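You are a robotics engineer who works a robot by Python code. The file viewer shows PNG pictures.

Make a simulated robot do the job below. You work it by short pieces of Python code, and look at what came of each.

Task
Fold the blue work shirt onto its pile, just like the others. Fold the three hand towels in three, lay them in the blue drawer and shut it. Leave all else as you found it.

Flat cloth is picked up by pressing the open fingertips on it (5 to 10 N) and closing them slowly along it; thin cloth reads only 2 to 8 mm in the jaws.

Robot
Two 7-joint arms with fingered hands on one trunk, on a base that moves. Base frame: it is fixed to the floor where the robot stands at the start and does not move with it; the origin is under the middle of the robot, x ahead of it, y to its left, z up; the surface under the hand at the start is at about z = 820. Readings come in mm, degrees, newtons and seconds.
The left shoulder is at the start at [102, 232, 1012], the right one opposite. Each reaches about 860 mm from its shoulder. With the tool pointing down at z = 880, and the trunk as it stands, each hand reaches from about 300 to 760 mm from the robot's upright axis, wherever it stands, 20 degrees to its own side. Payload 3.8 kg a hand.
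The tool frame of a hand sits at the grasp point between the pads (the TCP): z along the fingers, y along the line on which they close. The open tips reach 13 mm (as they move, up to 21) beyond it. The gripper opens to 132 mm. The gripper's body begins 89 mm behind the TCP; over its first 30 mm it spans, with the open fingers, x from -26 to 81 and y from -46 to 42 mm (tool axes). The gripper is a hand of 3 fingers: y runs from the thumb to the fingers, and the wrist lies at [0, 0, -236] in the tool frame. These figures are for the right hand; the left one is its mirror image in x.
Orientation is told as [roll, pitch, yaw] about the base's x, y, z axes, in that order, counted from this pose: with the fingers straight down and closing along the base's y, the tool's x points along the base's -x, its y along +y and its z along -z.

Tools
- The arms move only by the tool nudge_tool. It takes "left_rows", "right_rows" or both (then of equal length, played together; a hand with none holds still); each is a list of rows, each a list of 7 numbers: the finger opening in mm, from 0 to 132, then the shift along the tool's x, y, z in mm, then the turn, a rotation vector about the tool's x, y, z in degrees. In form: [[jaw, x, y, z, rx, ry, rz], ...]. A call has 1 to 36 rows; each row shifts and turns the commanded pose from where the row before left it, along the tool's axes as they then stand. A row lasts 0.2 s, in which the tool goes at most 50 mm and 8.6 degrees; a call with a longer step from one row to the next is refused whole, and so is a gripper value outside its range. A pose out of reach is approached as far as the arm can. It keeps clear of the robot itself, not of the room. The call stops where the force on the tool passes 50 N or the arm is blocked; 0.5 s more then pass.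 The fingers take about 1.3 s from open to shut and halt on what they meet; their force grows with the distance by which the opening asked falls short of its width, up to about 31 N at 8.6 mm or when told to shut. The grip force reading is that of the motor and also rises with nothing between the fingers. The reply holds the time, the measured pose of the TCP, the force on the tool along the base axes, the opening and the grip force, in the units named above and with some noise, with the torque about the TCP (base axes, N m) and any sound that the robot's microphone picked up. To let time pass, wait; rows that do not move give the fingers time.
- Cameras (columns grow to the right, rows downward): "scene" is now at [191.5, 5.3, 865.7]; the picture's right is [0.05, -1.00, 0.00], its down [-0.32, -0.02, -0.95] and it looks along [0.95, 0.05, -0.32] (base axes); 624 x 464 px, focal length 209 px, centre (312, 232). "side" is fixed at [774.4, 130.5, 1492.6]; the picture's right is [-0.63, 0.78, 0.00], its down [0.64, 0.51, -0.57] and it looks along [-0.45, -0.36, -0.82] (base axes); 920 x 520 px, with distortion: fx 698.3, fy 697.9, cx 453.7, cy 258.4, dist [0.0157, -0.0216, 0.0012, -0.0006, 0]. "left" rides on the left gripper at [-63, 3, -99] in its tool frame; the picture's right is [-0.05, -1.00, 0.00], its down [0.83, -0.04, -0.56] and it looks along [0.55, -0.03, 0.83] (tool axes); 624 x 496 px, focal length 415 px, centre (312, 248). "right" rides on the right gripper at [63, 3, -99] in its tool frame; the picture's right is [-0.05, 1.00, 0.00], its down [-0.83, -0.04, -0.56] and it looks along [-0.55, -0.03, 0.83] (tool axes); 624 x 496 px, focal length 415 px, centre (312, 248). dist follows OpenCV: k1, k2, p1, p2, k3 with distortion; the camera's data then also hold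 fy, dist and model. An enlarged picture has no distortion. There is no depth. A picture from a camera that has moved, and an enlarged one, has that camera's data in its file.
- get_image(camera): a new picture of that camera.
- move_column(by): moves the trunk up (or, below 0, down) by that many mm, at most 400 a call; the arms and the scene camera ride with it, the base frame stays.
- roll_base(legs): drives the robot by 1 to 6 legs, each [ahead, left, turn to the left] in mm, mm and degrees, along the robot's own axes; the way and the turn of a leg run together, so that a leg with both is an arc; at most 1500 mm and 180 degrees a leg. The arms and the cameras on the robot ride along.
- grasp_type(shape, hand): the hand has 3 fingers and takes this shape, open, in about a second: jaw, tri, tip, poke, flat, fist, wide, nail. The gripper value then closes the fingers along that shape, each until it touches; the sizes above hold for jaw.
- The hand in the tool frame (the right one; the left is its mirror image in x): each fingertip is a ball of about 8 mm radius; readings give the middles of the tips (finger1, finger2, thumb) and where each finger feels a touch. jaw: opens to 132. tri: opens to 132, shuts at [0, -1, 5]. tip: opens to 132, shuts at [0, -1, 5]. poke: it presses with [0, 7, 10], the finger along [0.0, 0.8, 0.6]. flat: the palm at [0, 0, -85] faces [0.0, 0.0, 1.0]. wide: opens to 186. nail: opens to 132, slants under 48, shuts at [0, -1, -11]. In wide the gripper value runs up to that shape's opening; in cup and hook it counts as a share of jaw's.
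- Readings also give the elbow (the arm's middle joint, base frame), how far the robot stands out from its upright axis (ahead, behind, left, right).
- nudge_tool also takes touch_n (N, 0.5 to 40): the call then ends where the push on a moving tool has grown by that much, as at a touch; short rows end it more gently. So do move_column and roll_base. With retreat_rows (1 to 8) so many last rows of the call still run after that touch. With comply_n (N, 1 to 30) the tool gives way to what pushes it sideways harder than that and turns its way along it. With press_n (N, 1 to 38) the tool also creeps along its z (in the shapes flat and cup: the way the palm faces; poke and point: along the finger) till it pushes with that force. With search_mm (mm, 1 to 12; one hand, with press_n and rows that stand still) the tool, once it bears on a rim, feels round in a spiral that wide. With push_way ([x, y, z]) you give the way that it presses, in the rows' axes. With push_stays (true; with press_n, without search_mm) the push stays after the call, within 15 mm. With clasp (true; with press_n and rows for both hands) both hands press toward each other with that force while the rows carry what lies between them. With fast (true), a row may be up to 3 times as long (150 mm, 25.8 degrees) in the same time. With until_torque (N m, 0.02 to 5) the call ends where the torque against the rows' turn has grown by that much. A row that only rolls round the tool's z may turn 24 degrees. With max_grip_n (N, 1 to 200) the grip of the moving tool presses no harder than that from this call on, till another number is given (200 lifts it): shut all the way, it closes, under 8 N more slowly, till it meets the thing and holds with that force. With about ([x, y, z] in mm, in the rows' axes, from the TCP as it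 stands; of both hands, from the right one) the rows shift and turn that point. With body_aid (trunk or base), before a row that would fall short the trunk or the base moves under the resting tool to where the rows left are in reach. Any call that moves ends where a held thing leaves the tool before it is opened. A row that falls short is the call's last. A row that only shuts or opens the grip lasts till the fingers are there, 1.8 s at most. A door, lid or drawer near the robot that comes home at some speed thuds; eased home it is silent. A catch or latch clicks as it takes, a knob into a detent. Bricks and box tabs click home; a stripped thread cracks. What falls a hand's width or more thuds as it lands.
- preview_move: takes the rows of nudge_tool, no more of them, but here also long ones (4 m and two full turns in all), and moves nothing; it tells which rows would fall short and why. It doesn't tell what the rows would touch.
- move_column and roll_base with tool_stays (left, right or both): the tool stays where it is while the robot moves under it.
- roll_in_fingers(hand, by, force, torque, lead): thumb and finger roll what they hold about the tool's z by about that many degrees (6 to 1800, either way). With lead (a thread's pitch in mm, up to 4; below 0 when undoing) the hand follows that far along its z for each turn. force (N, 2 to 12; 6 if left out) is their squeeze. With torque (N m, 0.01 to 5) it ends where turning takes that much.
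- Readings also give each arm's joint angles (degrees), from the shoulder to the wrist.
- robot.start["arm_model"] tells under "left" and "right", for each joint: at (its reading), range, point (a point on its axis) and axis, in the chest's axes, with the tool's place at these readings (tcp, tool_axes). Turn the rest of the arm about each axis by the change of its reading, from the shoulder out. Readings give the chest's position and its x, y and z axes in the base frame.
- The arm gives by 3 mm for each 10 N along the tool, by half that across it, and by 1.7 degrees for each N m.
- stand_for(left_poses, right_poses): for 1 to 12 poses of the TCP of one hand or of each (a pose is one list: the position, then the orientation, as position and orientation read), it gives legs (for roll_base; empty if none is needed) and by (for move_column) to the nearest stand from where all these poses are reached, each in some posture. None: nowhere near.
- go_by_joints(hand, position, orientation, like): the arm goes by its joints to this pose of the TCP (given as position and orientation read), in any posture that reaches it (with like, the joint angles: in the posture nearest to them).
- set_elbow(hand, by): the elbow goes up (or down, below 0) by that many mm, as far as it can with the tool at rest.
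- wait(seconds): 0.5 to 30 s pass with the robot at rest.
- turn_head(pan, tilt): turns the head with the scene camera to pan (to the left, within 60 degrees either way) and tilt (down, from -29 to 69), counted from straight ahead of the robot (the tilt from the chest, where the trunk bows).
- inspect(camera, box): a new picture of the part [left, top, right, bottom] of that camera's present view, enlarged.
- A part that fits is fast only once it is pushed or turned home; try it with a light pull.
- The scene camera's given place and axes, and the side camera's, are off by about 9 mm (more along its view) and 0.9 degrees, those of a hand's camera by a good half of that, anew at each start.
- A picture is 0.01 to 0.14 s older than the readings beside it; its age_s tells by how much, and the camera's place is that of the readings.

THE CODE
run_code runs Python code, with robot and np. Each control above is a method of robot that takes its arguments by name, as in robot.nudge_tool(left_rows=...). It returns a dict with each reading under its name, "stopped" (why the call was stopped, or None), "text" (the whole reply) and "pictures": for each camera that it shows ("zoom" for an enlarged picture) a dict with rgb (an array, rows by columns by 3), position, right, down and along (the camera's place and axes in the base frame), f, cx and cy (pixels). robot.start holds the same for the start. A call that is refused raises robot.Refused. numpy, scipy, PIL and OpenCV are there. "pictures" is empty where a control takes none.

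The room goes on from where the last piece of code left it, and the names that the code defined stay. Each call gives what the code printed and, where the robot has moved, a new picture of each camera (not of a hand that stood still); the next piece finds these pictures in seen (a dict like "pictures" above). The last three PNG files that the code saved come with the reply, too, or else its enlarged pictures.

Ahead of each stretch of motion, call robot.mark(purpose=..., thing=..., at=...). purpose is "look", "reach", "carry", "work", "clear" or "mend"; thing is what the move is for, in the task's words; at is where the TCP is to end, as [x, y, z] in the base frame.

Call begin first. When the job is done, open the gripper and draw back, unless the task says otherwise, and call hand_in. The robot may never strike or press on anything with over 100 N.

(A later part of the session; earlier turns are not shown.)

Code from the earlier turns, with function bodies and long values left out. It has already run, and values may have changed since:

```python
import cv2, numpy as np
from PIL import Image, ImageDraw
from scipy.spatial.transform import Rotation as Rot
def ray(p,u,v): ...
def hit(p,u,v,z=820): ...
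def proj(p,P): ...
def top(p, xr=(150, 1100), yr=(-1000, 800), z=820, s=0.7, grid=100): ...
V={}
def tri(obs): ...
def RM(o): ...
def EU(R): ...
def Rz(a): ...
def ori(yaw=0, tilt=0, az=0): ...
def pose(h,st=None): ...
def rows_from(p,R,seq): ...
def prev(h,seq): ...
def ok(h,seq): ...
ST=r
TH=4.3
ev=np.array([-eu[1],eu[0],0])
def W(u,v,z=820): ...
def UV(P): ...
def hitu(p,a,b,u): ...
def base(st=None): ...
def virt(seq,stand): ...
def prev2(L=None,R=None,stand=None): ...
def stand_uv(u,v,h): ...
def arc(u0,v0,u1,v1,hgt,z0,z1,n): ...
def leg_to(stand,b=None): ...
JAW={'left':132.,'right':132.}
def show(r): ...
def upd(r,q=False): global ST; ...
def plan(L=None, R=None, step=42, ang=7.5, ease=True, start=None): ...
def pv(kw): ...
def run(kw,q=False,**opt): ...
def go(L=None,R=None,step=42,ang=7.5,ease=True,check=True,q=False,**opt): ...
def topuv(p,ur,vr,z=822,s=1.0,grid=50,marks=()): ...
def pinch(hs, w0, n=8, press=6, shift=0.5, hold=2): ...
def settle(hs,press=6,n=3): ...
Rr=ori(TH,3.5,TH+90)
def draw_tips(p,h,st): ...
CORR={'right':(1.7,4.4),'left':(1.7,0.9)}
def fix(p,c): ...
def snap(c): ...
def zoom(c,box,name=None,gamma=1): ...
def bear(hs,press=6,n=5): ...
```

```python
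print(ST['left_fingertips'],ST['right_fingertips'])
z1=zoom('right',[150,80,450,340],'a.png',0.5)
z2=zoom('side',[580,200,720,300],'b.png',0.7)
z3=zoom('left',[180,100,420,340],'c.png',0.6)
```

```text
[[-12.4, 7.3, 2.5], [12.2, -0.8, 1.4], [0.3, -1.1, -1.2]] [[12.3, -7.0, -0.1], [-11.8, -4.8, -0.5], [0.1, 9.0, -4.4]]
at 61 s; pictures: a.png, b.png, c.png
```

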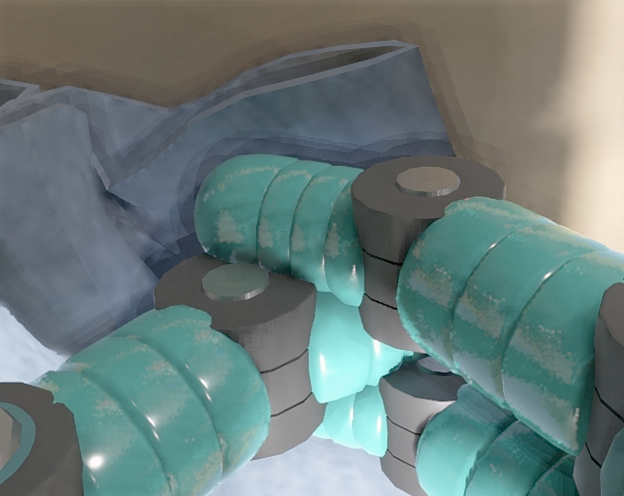

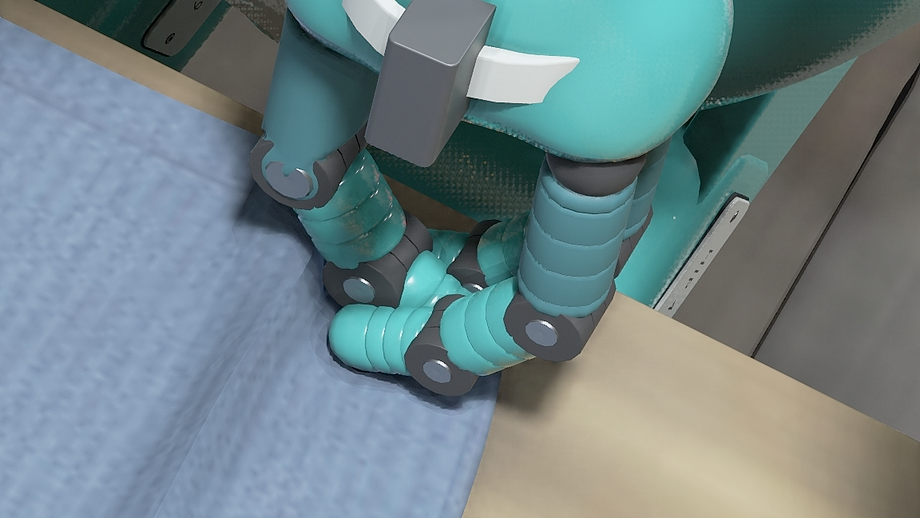

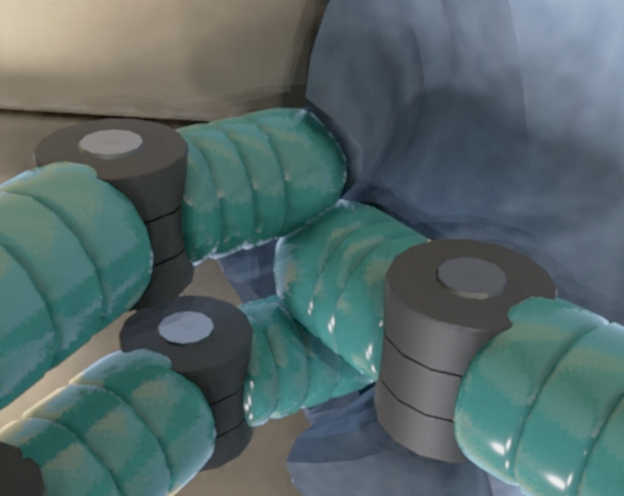

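```python
robot.mark(purpose="mend",thing="blue work shirt",at=list(W(26,188,850)))
Rr=ori(TH,3,TH+90); RL=pose('left')[1]
go(R=[(W(25,186,836),Rr,14),(W(25,190,837),Rr,46),(W(26,188,852),Rr,46)],L=[(W(526,319,836),RL,0),(W(526,315,850),RL,0),(W(526,310,862),RL,0)],step=10)
topuv(snap('right'),(-40,210),(80,330),z=822,s=2.5,grid=20).save('b.png')
```

```text
left uv [525.4 308.  859.7] xyz [768.8, 175.5, 859.7] o [0.8, -0.2, 4.6] F [0.1, 0.0, -0.3] open 0.0 g 31.1
right uv [ 25.9 187.5 850.9] xyz [279.8, 17.9, 850.9] o [2.5, -0.2, 4.1] F [0.5, -0.2, 0.4] open 63.8 g 0.0
t 62.6 base [43.5, -126.8, -8.2] stopped None ["left joints allow a turn about the tool's z of: [100.0, -240.0]", "right joints allow a turn about the tool's z of: [30.0, -200.0]"]
at 63 s; pictures: scene, right, left, side, b.png
```

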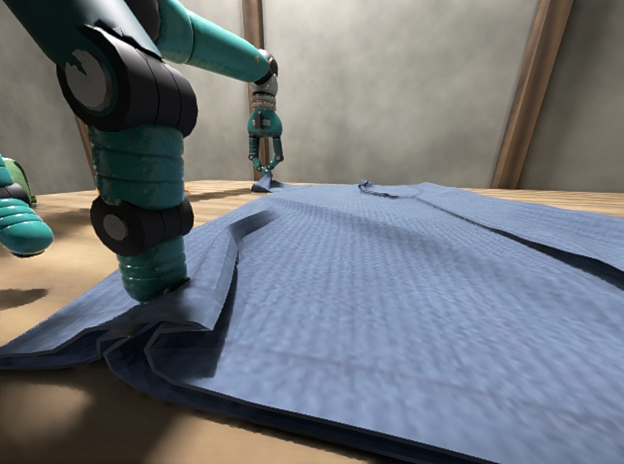

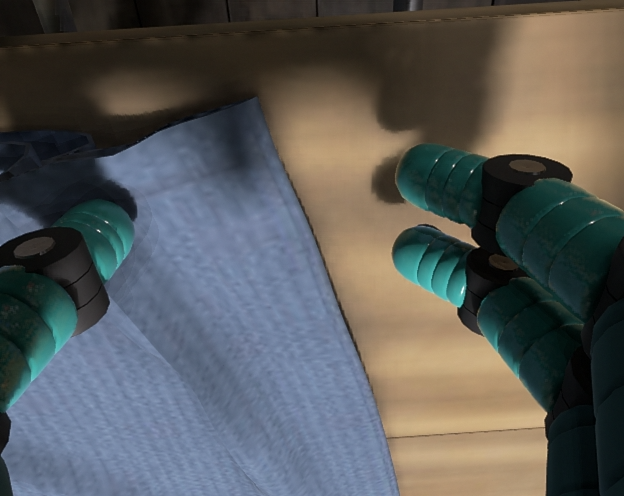

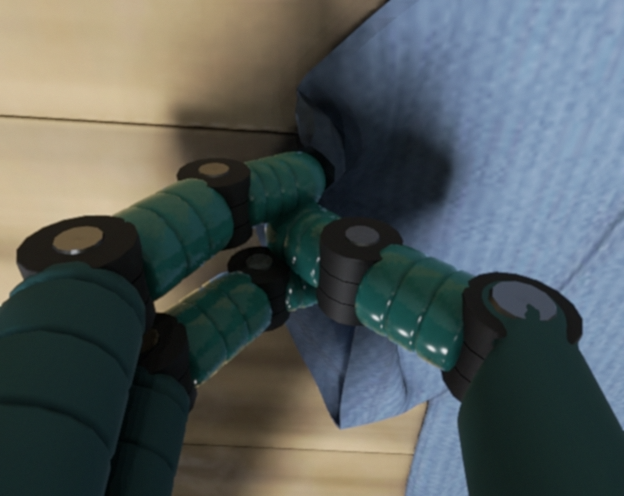

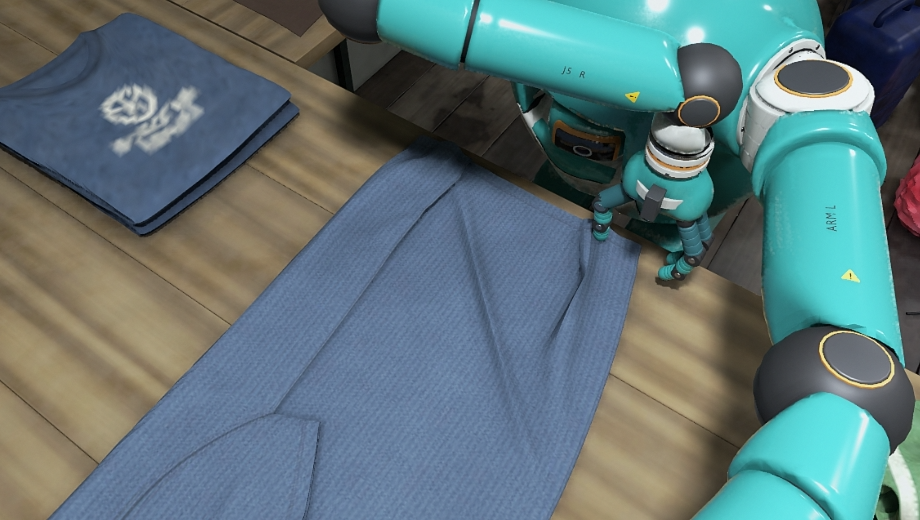

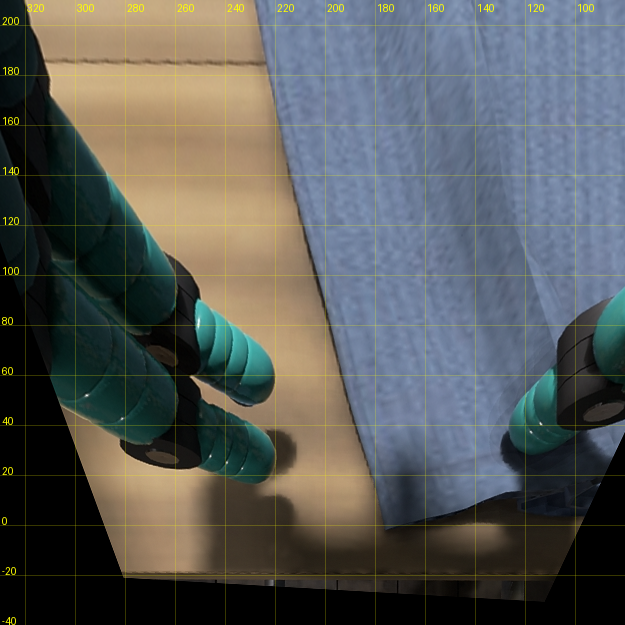

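```python
robot.mark(purpose="mend",thing="blue work shirt",at=list(W(24,150,835)))
print(ST['right_fingertips'])
Rr=ori(TH,1,TH+90)
go(R=[(W(25,175,872),Rr,68),(W(24,128,872),Rr,68),(W(24,125,858),Rr,68)],step=25)
print(ST['right_fingertips'])
topuv(snap('right'),(-40,210),(30,280),z=822,s=2.5,grid=20).save('b.png')
```

```text
[[11.9, 29.7, 5.0], [-11.1, 29.9, 4.9], [0.6, -53.9, 3.1]]
left uv [526.2 307.3 859.4] xyz [769.7, 174.9, 859.4] o [0.8, -0.2, 4.6] F [0.0, 0.1, -0.6] open 0.0 g 31.7
right uv [ 23.7 126.7 858.1] xyz [282.1, -42.9, 858.1] o [1.3, -0.2, 4.5] F [-0.5, 0.4, 0.5] open 67.5 g 0.0
t 63.9 base [43.5, -126.8, -8.2] stopped None ["right joints allow a turn about the tool's z of: [160.0, -200.0]"]
[[11.8, 42.0, 5.5], [-12.5, 42.2, 5.3], [0.2, -42.9, 3.0]]
at 64 s; pictures: scene, right, side, b.png
```

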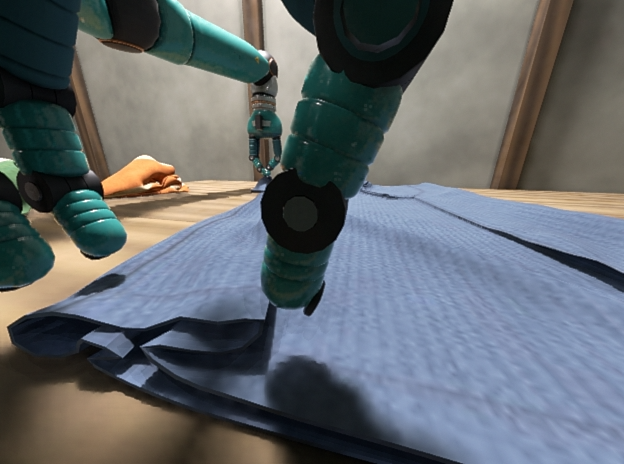

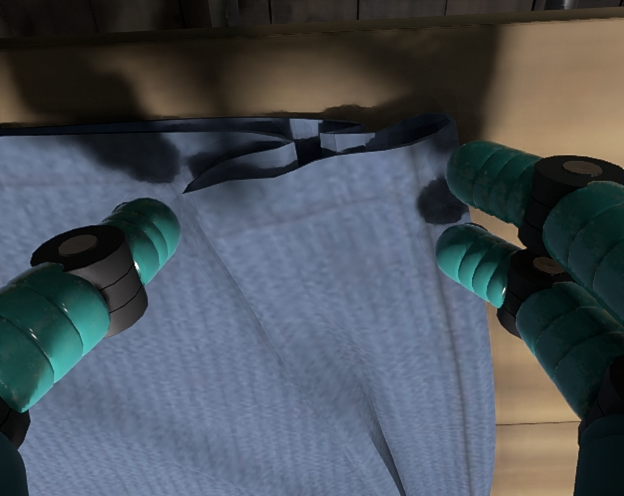

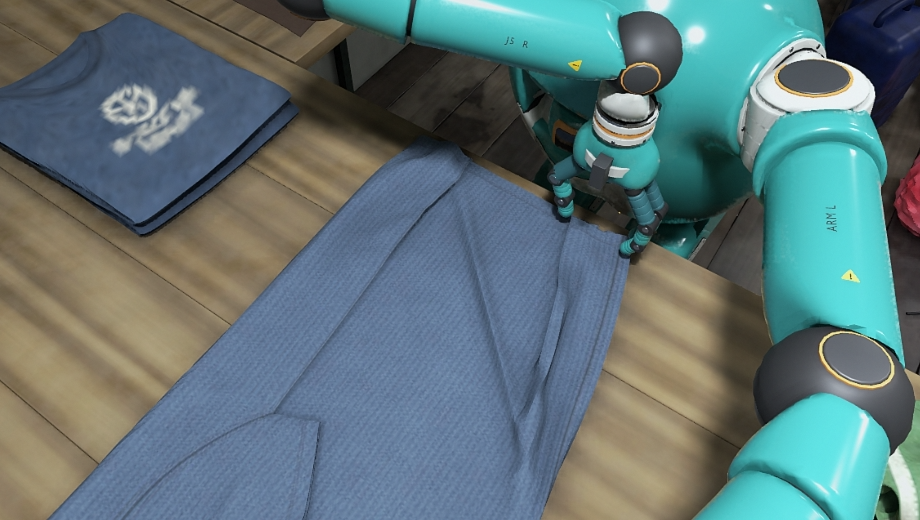

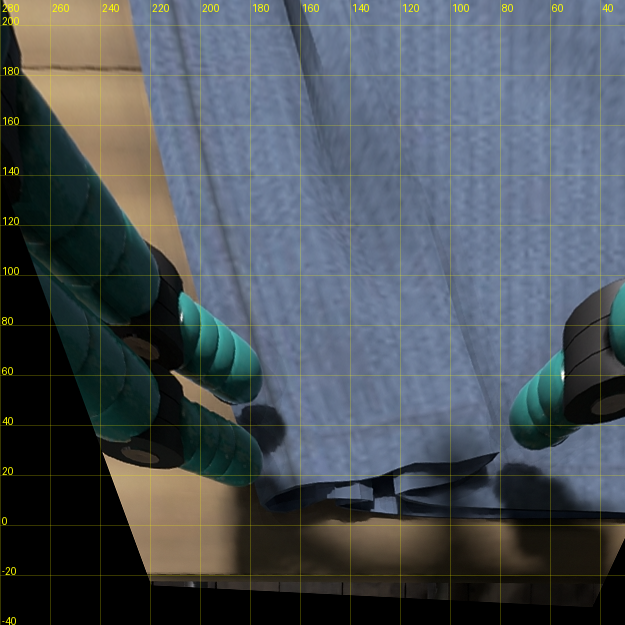

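```python
robot.mark(purpose="mend",thing="blue work shirt",at=list(W(32,142,835)))
Rr=ori(TH,0,TH+90)
go(R=[(W(30,116,856),Rr,78),(W(32,115,840),Rr,78)],step=15,q=True)
r=bear(['right'],8); print(r['right_fingertips'],r['right_ft_torque'])
n=9
r=upd(robot.nudge_tool(right_rows=[[float(j),0,27/n,0,0,0,0] for j in np.linspace(78,132,n+1)[1:]]+[[132,0,0,0,0,0,0]],press_n=8)); JAW['right']=132.
print(r['right_fingertips'],r['right_ft_torque'])
topuv(snap('side'),(-60,600),(-300,400),z=824,s=1.3).save('b.png')
```

```text
left uv [526.1 307.  859.5] xyz [769.6, 174.6, 859.5] o [0.8, -0.2, 4.6] F [-0.1, -0.2, 0.8] open 0.0 g 31.0
right uv [ 31.8 113.7 835.2] xyz [291.2, -55.2, 835.2] o [0.3, 0.2, 4.0] F [0.0, 0.5, 7.4] open 77.5 g 0.1
t 66.3 base [43.5, -126.8, -8.2] stopped None ["right joints allow a turn about the tool's z of: [160.0, -200.0]"]
[[12.3, 47.5, 4.6], [-11.8, 48.2, 4.5], [0.0, -47.5, 4.3]] [0.22, 0.03, -0.01]
left uv [526.1 307.3 859.5] xyz [769.6, 174.9, 859.5] o [0.8, -0.2, 4.6] F [-0.2, 0.2, 0.0] open 0.0 g 31.3
right uv [ 32.5 140.1 833.7] xyz [289.9, -28.9, 833.7] o [-0.1, 0.4, 4.1] F [1.3, 0.2, 8.6] open 131.8 g 0.0
t 68.8 base [43.5, -126.8, -8.2] stopped None ["right joints allow a turn about the tool's z of: [160.0, -200.0]"]
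[[11.5, 76.6, 5.4], [-11.7, 77.1, 3.3], [-0.7, -74.4, 3.8]] [-0.15, 0.02, 0.0]
at 69 s; pictures: scene, right, side, b.png
```

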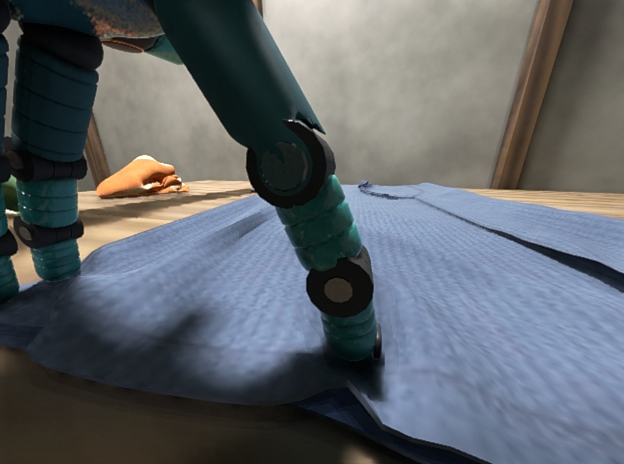

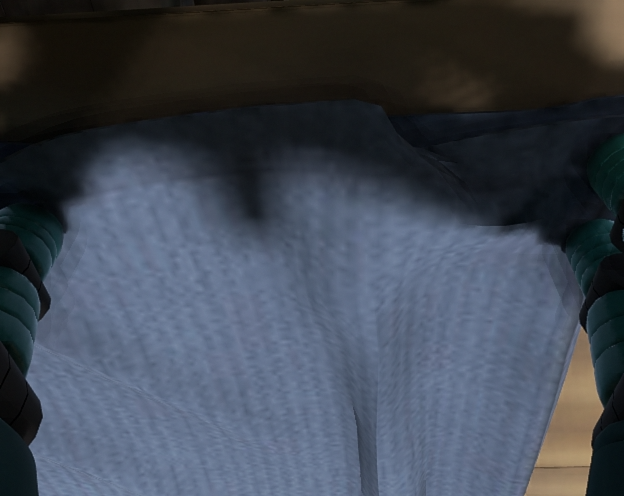

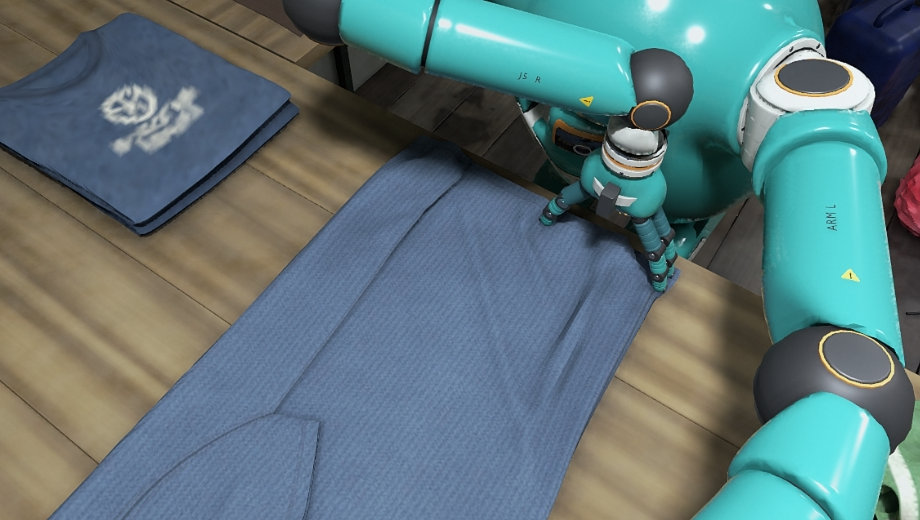

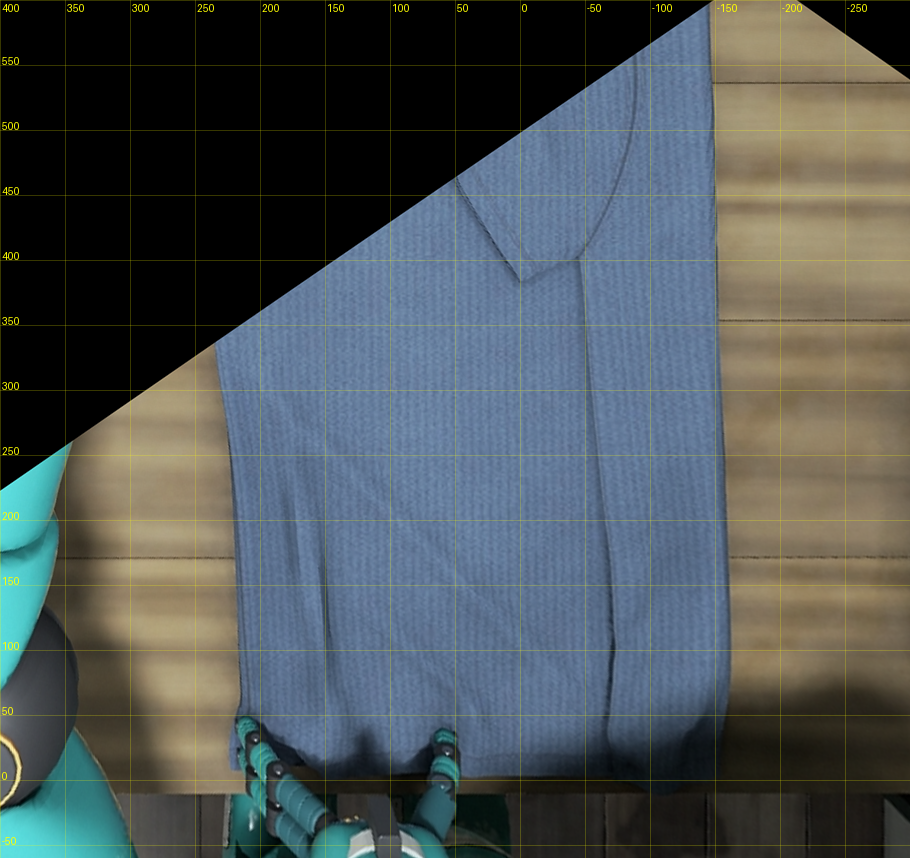

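```python
robot.mark(purpose="reach",thing="blue work shirt",at=list(W(33,185,835)))
Rr=ori(TH,2,TH+90)
go(R=[(W(33,141,850),ori(TH),132),(W(33,150,864),Rr,132),(W(33,184,862),Rr,50),(W(33,184,852),Rr,50)],step=18)
print(ST['right_fingertips'])
topuv(snap('right'),(-40,210),(60,310),z=822,s=2.5,grid=20).save('b.png')
```

```text
left uv [526.3 307.1 859.5] xyz [769.8, 174.7, 859.5] o [0.8, -0.2, 4.6] F [-0.2, -0.4, 0.6] open 0.0 g 31.4
right uv [ 31.3 184.6 848.8] xyz [285.4, 15.4, 848.8] o [1.6, 0.0, 4.2] F [-0.3, -0.5, -0.6] open 61.7 g 2.7
t 70.7 base [43.5, -126.8, -8.2] stopped None ["right joints allow a turn about the tool's z of: [160.0, -190.0]"]
[[12.4, 35.4, 5.7], [-12.9, 35.2, 4.7], [0.5, -43.4, 3.8]]
at 71 s; pictures: scene, right, side, b.png
```

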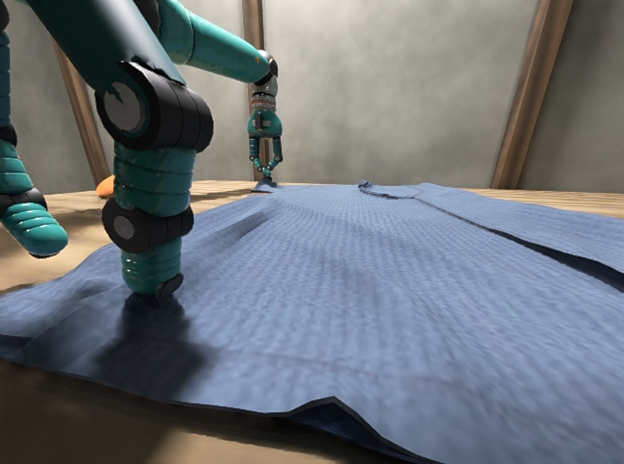

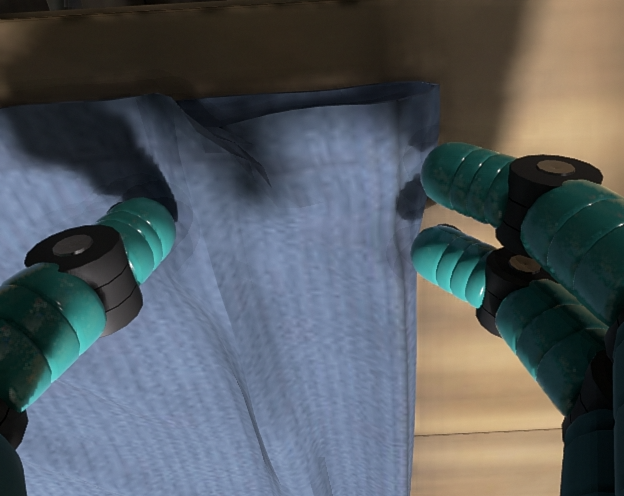

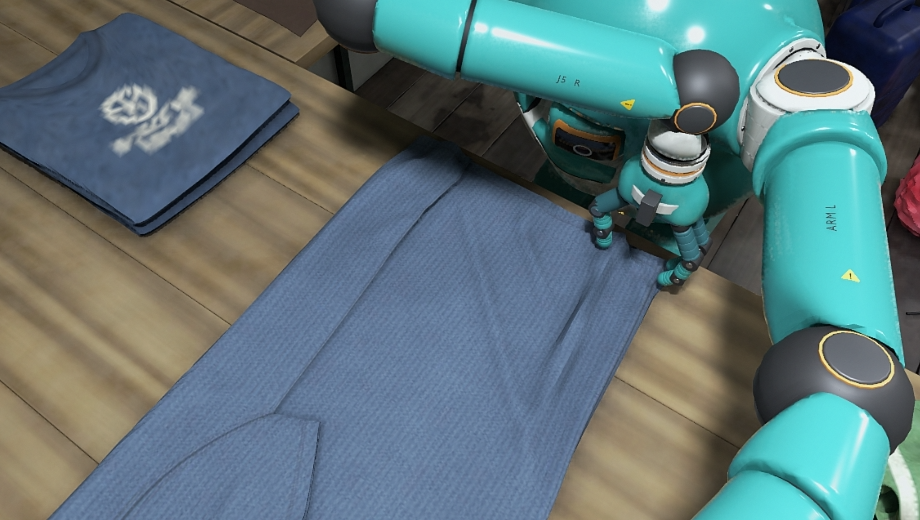

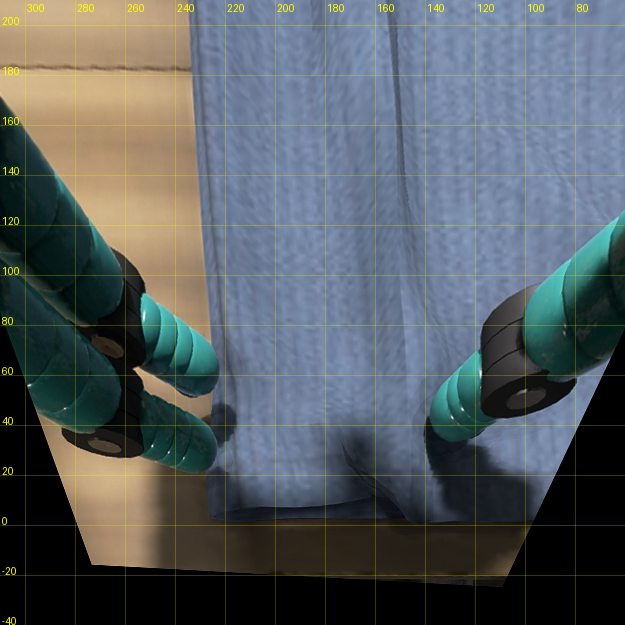

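```python
robot.mark(purpose="work",thing="blue work shirt",at=list(W(31,170,834)))
go(R=[(W(31,186,840),Rr,50)],step=8,q=True)
r=bear(['right'],7); print(r['right_fingertips'],r['right_ft_torque'])
if 42<r['right_opening']<62:
    n=10
    rows=[[float(j),0,-1.7,0,0,0,0] for j in np.linspace(50,0,n+1)[1:]]
    for k in range(4,10): rows[k][4]=-0.6   # keep the thumb down as it curls
    # check the sign: tilt toward +v lowers the thumb
    Rt=pose('right')[1]@Rot.from_rotvec([-3.6,0,0],degrees=True).as_matrix(); print(EU(Rt))
    if EU(Rt)[0]<EU(pose('right')[1])[0]:
        for k in range(4,10): rows[k][4]=0.6
    r=upd(robot.nudge_tool(right_rows=rows+[[0]*7]*2,press_n=7)); JAW['right']=0.
    print(r['right_fingertips'])
```

```text
left uv [526.1 307.1 859.5] xyz [769.6, 174.7, 859.5] o [0.8, -0.2, 4.6] F [0.4, 0.6, 0.9] open 0.0 g 30.6
right uv [ 31.8 185.8 835.7] xyz [285.8, 16.7, 835.7] o [1.9, 0.0, 4.2] F [0.4, -1.0, 7.6] open 49.9 g 0.2
t 72.8 base [43.5, -126.8, -8.2] stopped None ["right joints allow a turn about the tool's z of: [160.0, -190.0]"]
[[12.5, 33.1, 4.8], [-12.0, 32.9, 4.4], [-0.4, -33.8, 3.5]] [-0.27, -0.01, 0.01]
[5.5 0.  4.2]
left uv [526.1 307.2 859.6] xyz [769.6, 174.8, 859.6] o [0.8, -0.2, 4.6] F [0.3, 0.3, -0.1] open 0.0 g 31.0
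right uv [ 31.5 170.  831.7] xyz [286.7, 0.9, 831.7] o [6.2, -0.1, 4.6] F [-0.1, 3.1, 7.7] open 13.8 g 31.4
t 75.4 base [43.5, -126.8, -8.2] stopped None ["right joints allow a turn about the tool's z of: [160.0, -200.0]"]
[[12.3, 10.8, 2.3], [-12.2, 10.8, 3.2], [0.1, -7.1, -0.4]]
at 75 s; pictures: scene, right, side
```

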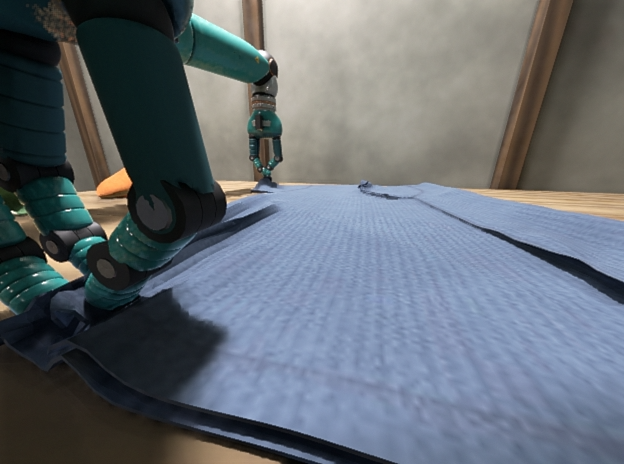

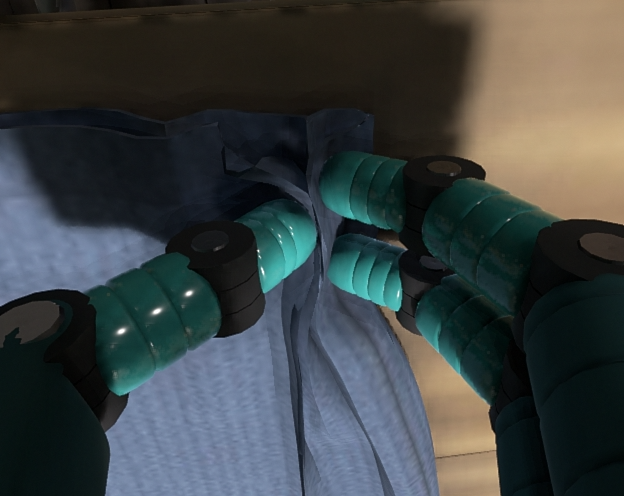

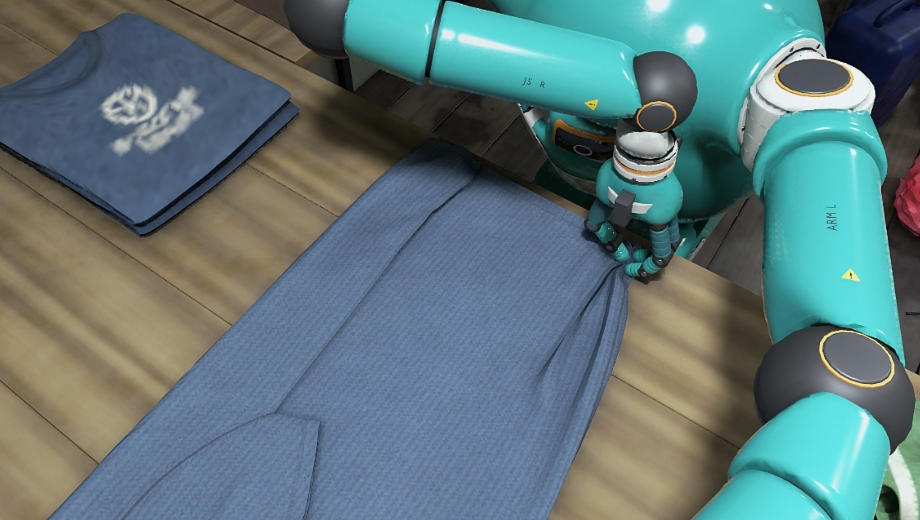

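```python
topuv(snap('side'),(-60,620),(-300,400),z=824,s=1.3).save('a.png')
z=zoom('scene',[200,150,440,230],'b.png',0.8)
z=zoom('left',[180,60,480,440],'c.png',0.7)
print(ST['left_fingertips'])
```

```text
[[-12.2, 4.7, 4.2], [11.4, -9.4, -1.8], [0.0, 3.8, -1.3]]
at 75 s; pictures: a.png, b.png, c.png
```

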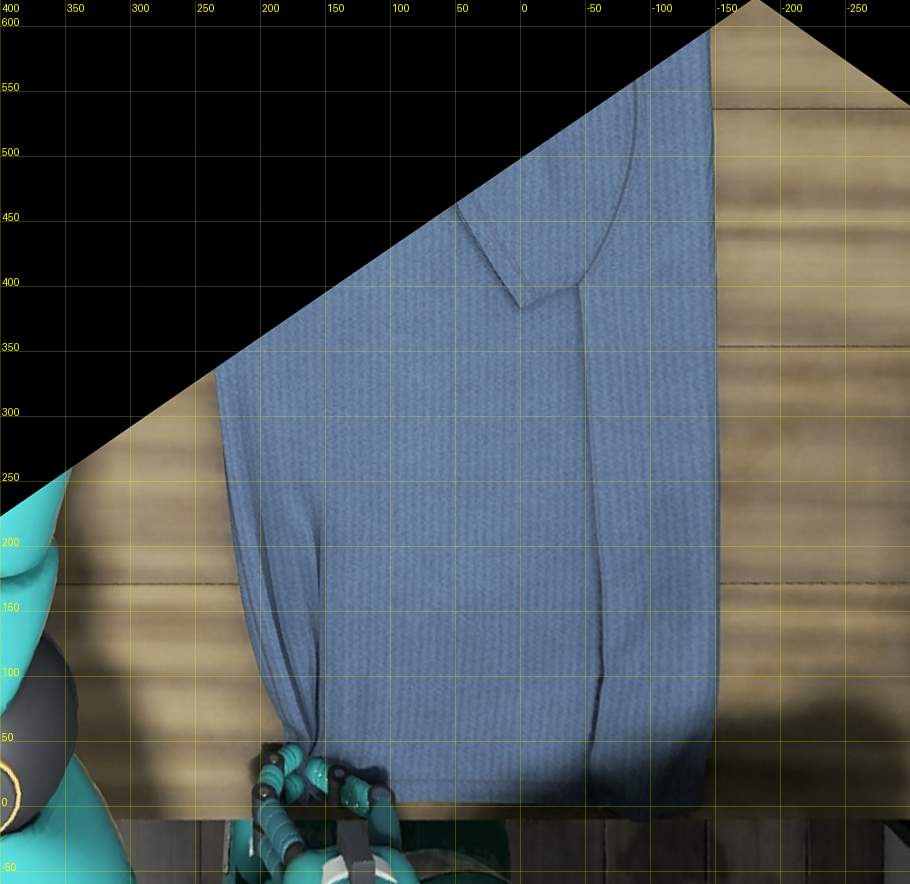

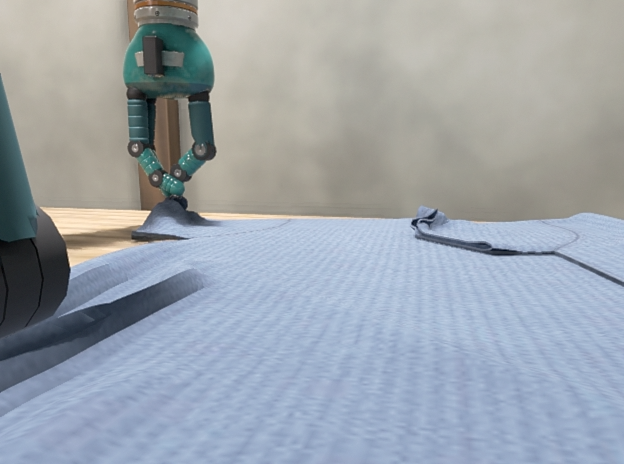

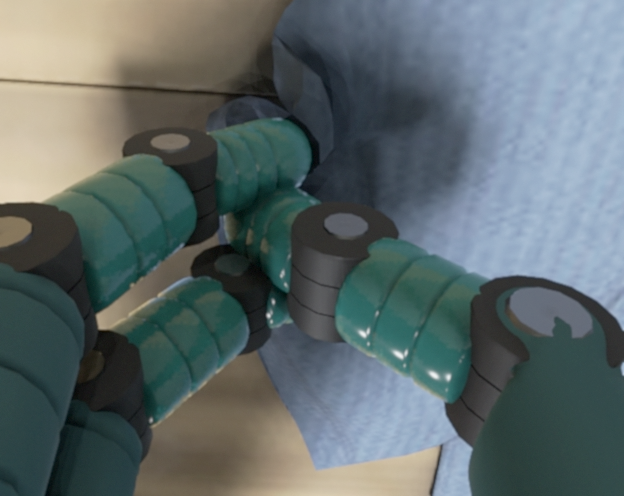

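```python
robot.mark(purpose="work",thing="blue work shirt",at=list(W(524,-64,845)))
n=8
Ra=arc(31.5,170,32,100,42,832,843,n); La=arc(526,312,524,-64,128,852,846,n)
go(R=[(p,ori(TH,6*(1-(i+1)/n)+0.01,TH+90) @np.eye(3) if False else Rot.from_rotvec(ev*np.radians(10*min(1,(i+1)/4))).as_matrix()@ori(TH,6*(1-(i+1)/n),TH+90),0) for i,p in enumerate(Ra)],
   L=[(p,ori(TH,18*((i+1)/n)**2,TH-25),0) for i,p in enumerate(La)],step=26)
topuv(snap('side'),(-60,620),(-300,400),z=824,s=1.3).save('a.png')
```

```text
NOT MOVED: left hand would fall short: row 10 (row 10: the arm is stretched; short by 27.0 mm and 1.0 degrees; another posture of the arm reaches the last pose; with body_aid the robot looks for a place from which the rows are in reach)
Traceback (most recent call last):
  File "code44", line 4, in <module>
    go(R=[(p,ori(TH,6*(1-(i+1)/n)+0.01,TH+90) @np.eye(3) if False else Rot.from_rotvec(ev*np.radians(10*min(1,(i+1)/4))).as_matrix()@ori(TH,6*(1-(i+1)/n),TH+90),0) for i,p in enumerate(Ra)],
    ~~^^^^^^^^^^^^^^^^^^^^^^^^^^^^^^^^^^^^^^^^^^^^^^^^^^^^^^^^^^^^^^^^^^^^^^^^^^^^^^^^^^^^^^^^^^^^^^^^^^^^^^^^^^^^^^^^^^^^^^^^^^^^^^^^^^^^^^^^^^^^^^^^^^^^^^^^^^^^^^^^^^^^^^^^^^^^^^^^^^^^^^^^
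  File "code15", line 63, in go
    if not t.startswith('every'): print('NOT MOVED:',t); raise RuntimeError('reach')
                                                         ^^^^^^^^^^^^^^^^^^^^^^^^^^^
RuntimeError: reach
at 75 s; pictures: scene, side
```

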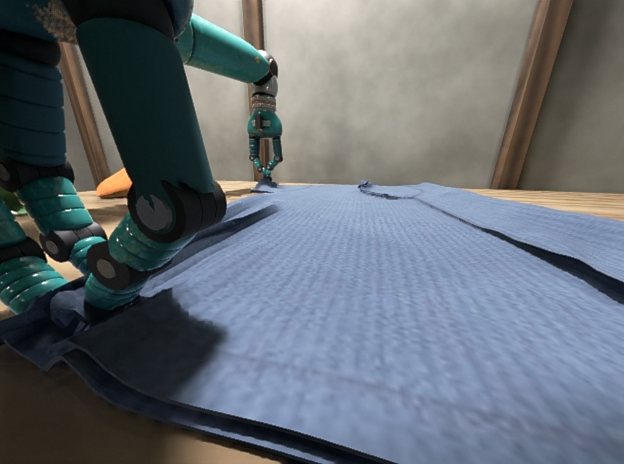

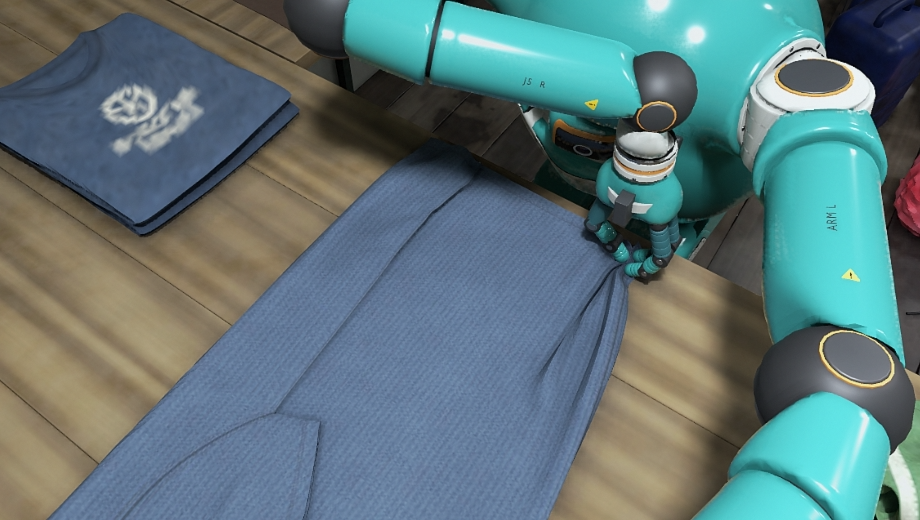

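```python
robot.mark(purpose="work",thing="blue work shirt",at=list(W(524,-64,846)))
def Rax(ax,a): return Rot.from_rotvec(np.array(ax)*np.radians(a)).as_matrix()
go(R=[(p,Rax(ev,8*min(1,(i+1)/4))@ori(TH,6*(1-(i+1)/n),TH+90),0) for i,p in enumerate(Ra)],
   L=[(p,ori(TH,20*min(1,(i+1)/6),TH-25),0) for i,p in enumerate(La)],step=26)
topuv(snap('side'),(-60,620),(-300,400),z=824,s=1.3).save('a.png')
```

```text
left uv [524.1 217.8 960.3] xyz [774.3, 85.5, 960.3] o [-3.6, -8.2, 4.7] F [-0.2, 0.1, -1.0] open 0.0 g 31.4
right uv [ 32.1 151.5 870.4] xyz [288.6, -17.5, 870.4] o [3.6, 5.2, 4.0] F [0.2, -0.1, -0.7] open 12.4 g 31.3
t 77.3 base [43.5, -126.6, -8.2] stopped stopped in row 8 (left hand): the held thing left the tool; the commanded pose is now the measured one ["left joints allow a turn about the tool's z of: [110.0, -230.0]", "right joints allow a turn about the tool's z of: [170.0, -190.0]", 'stopped in row 8 (left hand): the held thing left the tool; the commanded pose is now the measured one']
at 77 s; pictures: scene, right, left, side, a.png
```

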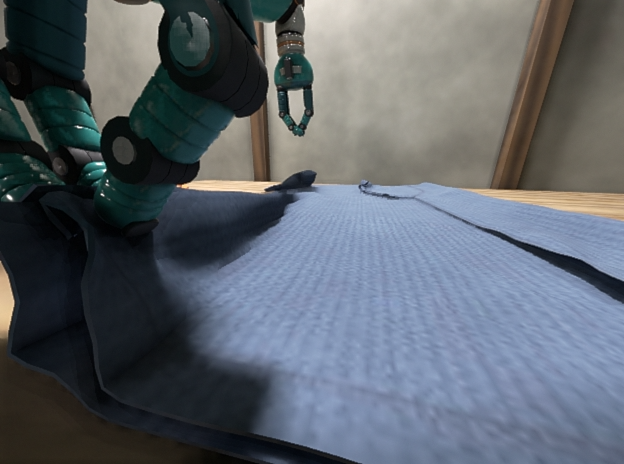

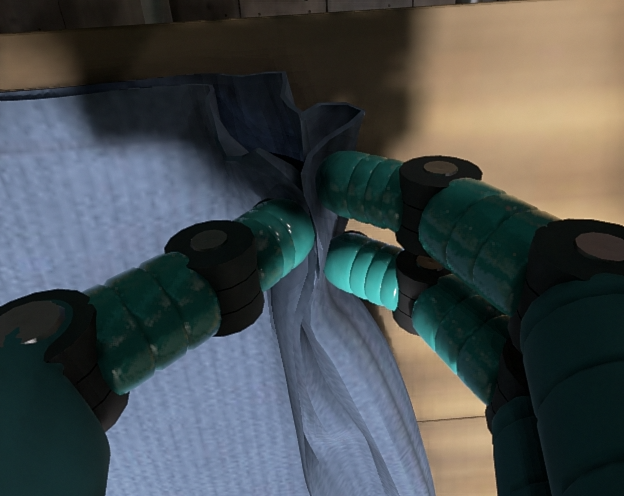

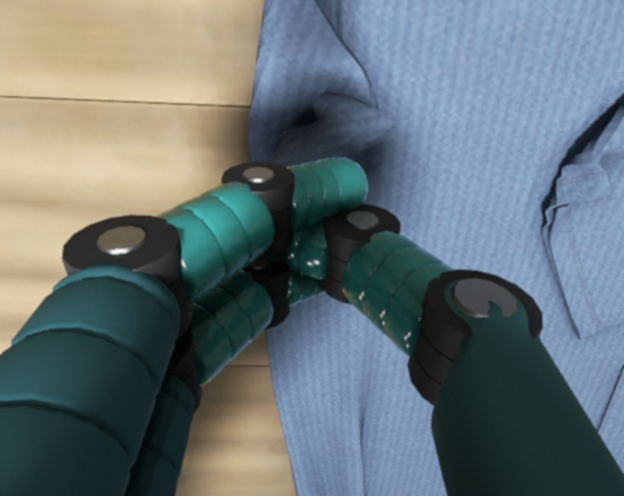

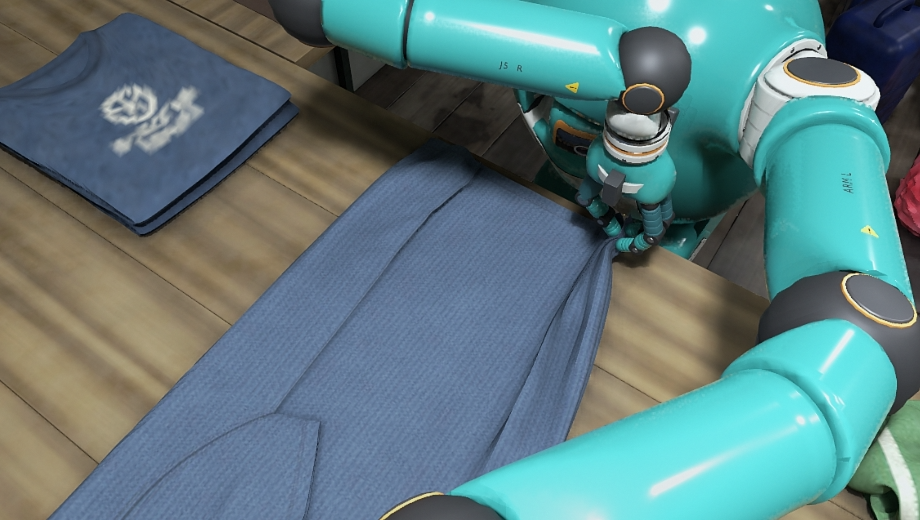

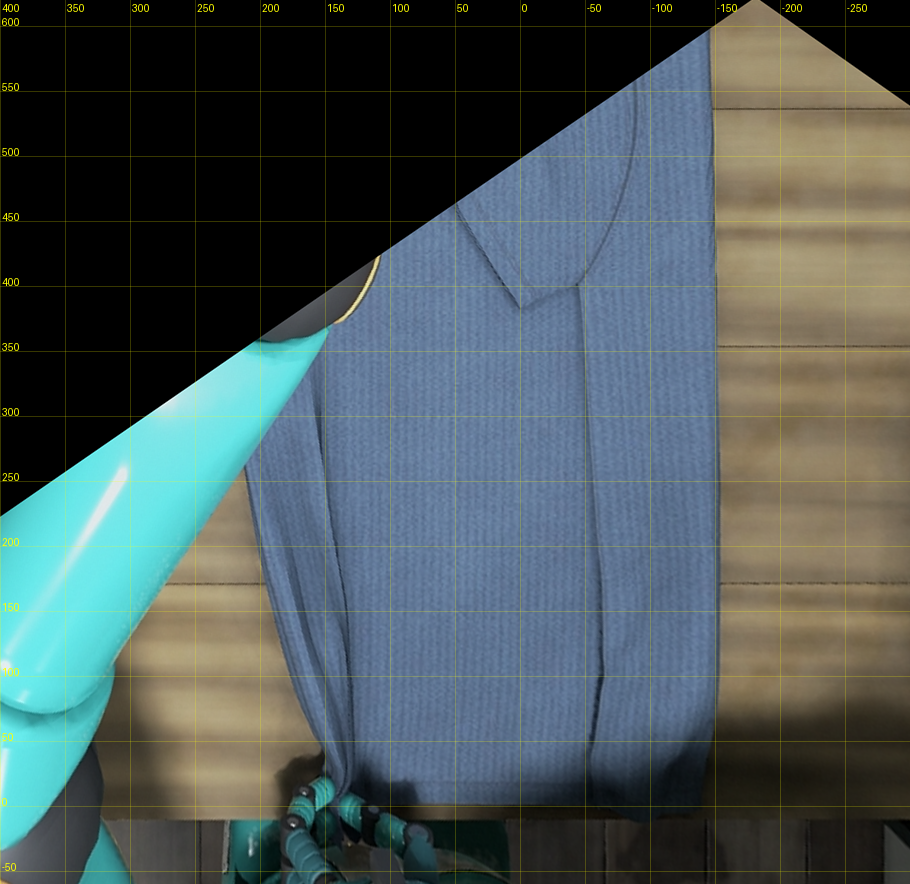

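```python
robot.mark(purpose="mend",thing="blue work shirt",at=list(W(545,235,925)))
p0=snap('left'); V['slv0']=p0
go(L=[(W(535,228,945),ori(TH,7,TH),50),(W(545,235,925),ori(TH,7,TH),80)],step=10)
p1=snap('left'); V['slv1']=p1
topuv(p1,(330,640),(60,370),z=830,s=2.5,grid=20).save('a.png')
z=zoom('scene',[240,150,380,230],'b.png',0.8); V['slvZ']=z
```

```text
left uv [545.5 235.1 925.8] xyz [794.3, 104.3, 925.8] o [0.1, -6.7, 4.3] F [-1.7, 0.0, 0.4] open 44.1 g 0.1
right uv [ 32.  151.  870.4] xyz [288.6, -18.0, 870.4] o [3.6, 5.2, 4.0] F [-0.4, 1.0, 0.6] open 12.4 g 30.4
t 78.8 base [43.5, -126.8, -8.2] stopped None ["left joints allow a turn about the tool's z of: [100.0, -240.0]"]
at 79 s; pictures: scene, left, side, a.png, b.png
```

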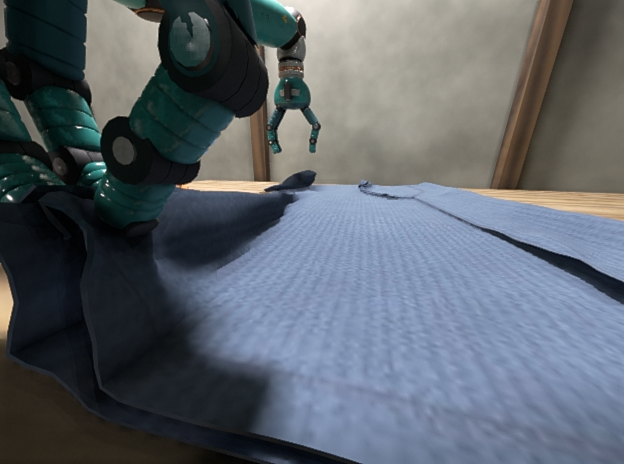

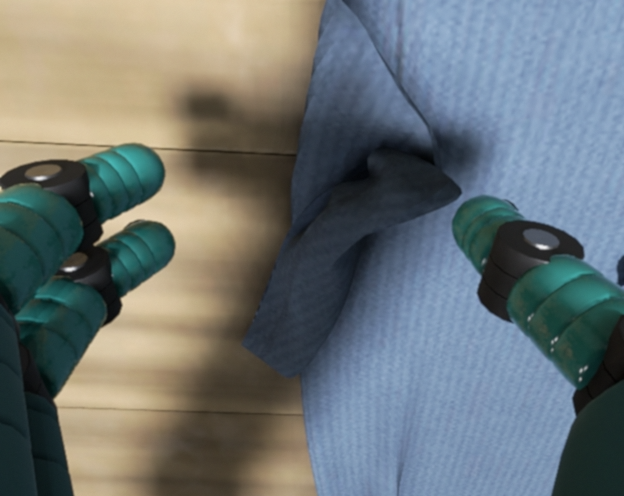

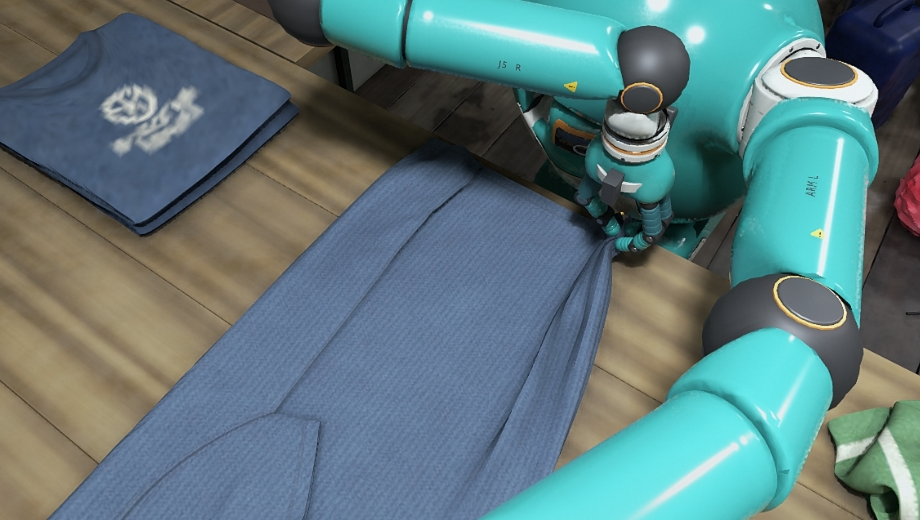

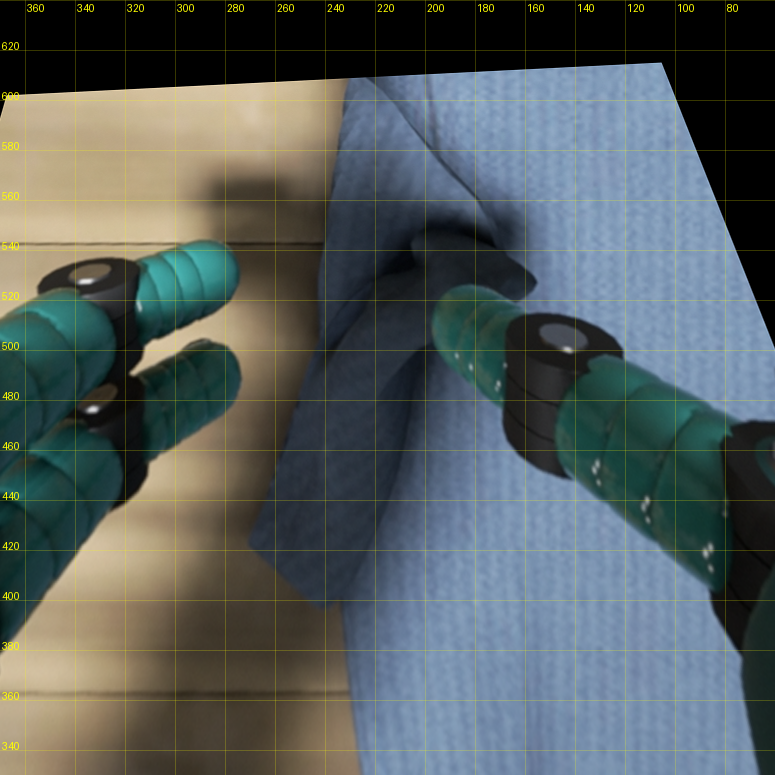

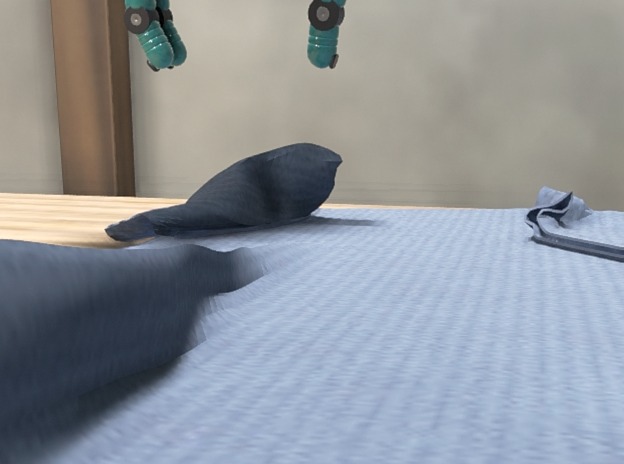

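```python
p1=snap('left'); zl=zoom('left',[220,0,520,400],'a.png',0.55); z=V['slvZ']
# the scene camera's offset, from the left thumb tip
P,R=pose('left'); st=robot.wait(seconds=0.5) if False else None
print('tip',[UV(a) if i==0 else a for i,a in enumerate(tri([(p1,461,194),(V['slv0'],392,127)]))])
print('tip',[UV(a) if i==0 else a for i,a in enumerate(tri([(p1,461,194),(z,341,160)]))])
print('low corner',[UV(a) if i==0 else a for i,a in enumerate(tri([(p1,243,344),(z,106,231)]))])
print('thumb',[UV(a) if i==0 else a for i,a in enumerate(tri([(p1,480,223),(z,322,54)]))], UV(P+R@np.array([0,-48,4])))
for zz in (840,850,860,870):
    print(zz,[UV(hit(p1,a,b,zz))[:2] for a,b in [(461,194),(420,160),(372,155),(335,192),(290,240),(365,235)]])
```

```text
tip [array([541.1, 173.3, 874.4]), array([0.4, 0.4])]
tip [array([533.5, 170.9, 852.6]), array([6.3, 6.3])]
low corner [array([412.6, 273.1, 819.2]), array([1.6, 1.6])]
thumb [array([544.7, 185.8, 912.5]), array([5.4, 5.4])] [545.9 187.1 921.7]
840 [array([529.9, 159.3]), array([545.6, 182.1]), array([546.9, 205. ]), array([527.9, 221. ]), array([500.8, 242.2]), array([505.5, 203.8])]
850 [array([533.2, 163.2]), array([548.2, 184.9]), array([549.3, 206.6]), array([531.3, 221.7]), array([505.7, 241.9]), array([510.1, 205.5])]
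860 [array([536.6, 167.2]), array([550.7, 187.7]), array([551.8, 208.2]), array([534.8, 222.5]), array([510.5, 241.6]), array([514.7, 207.2])]
870 [array([539.9, 171.2]), array([553.2, 190.5]), array([554.3, 209.8]), array([538.2, 223.3]), array([515.3, 241.2]), array([519.3, 208.8])]
at 83 s; pictures: a.png
```

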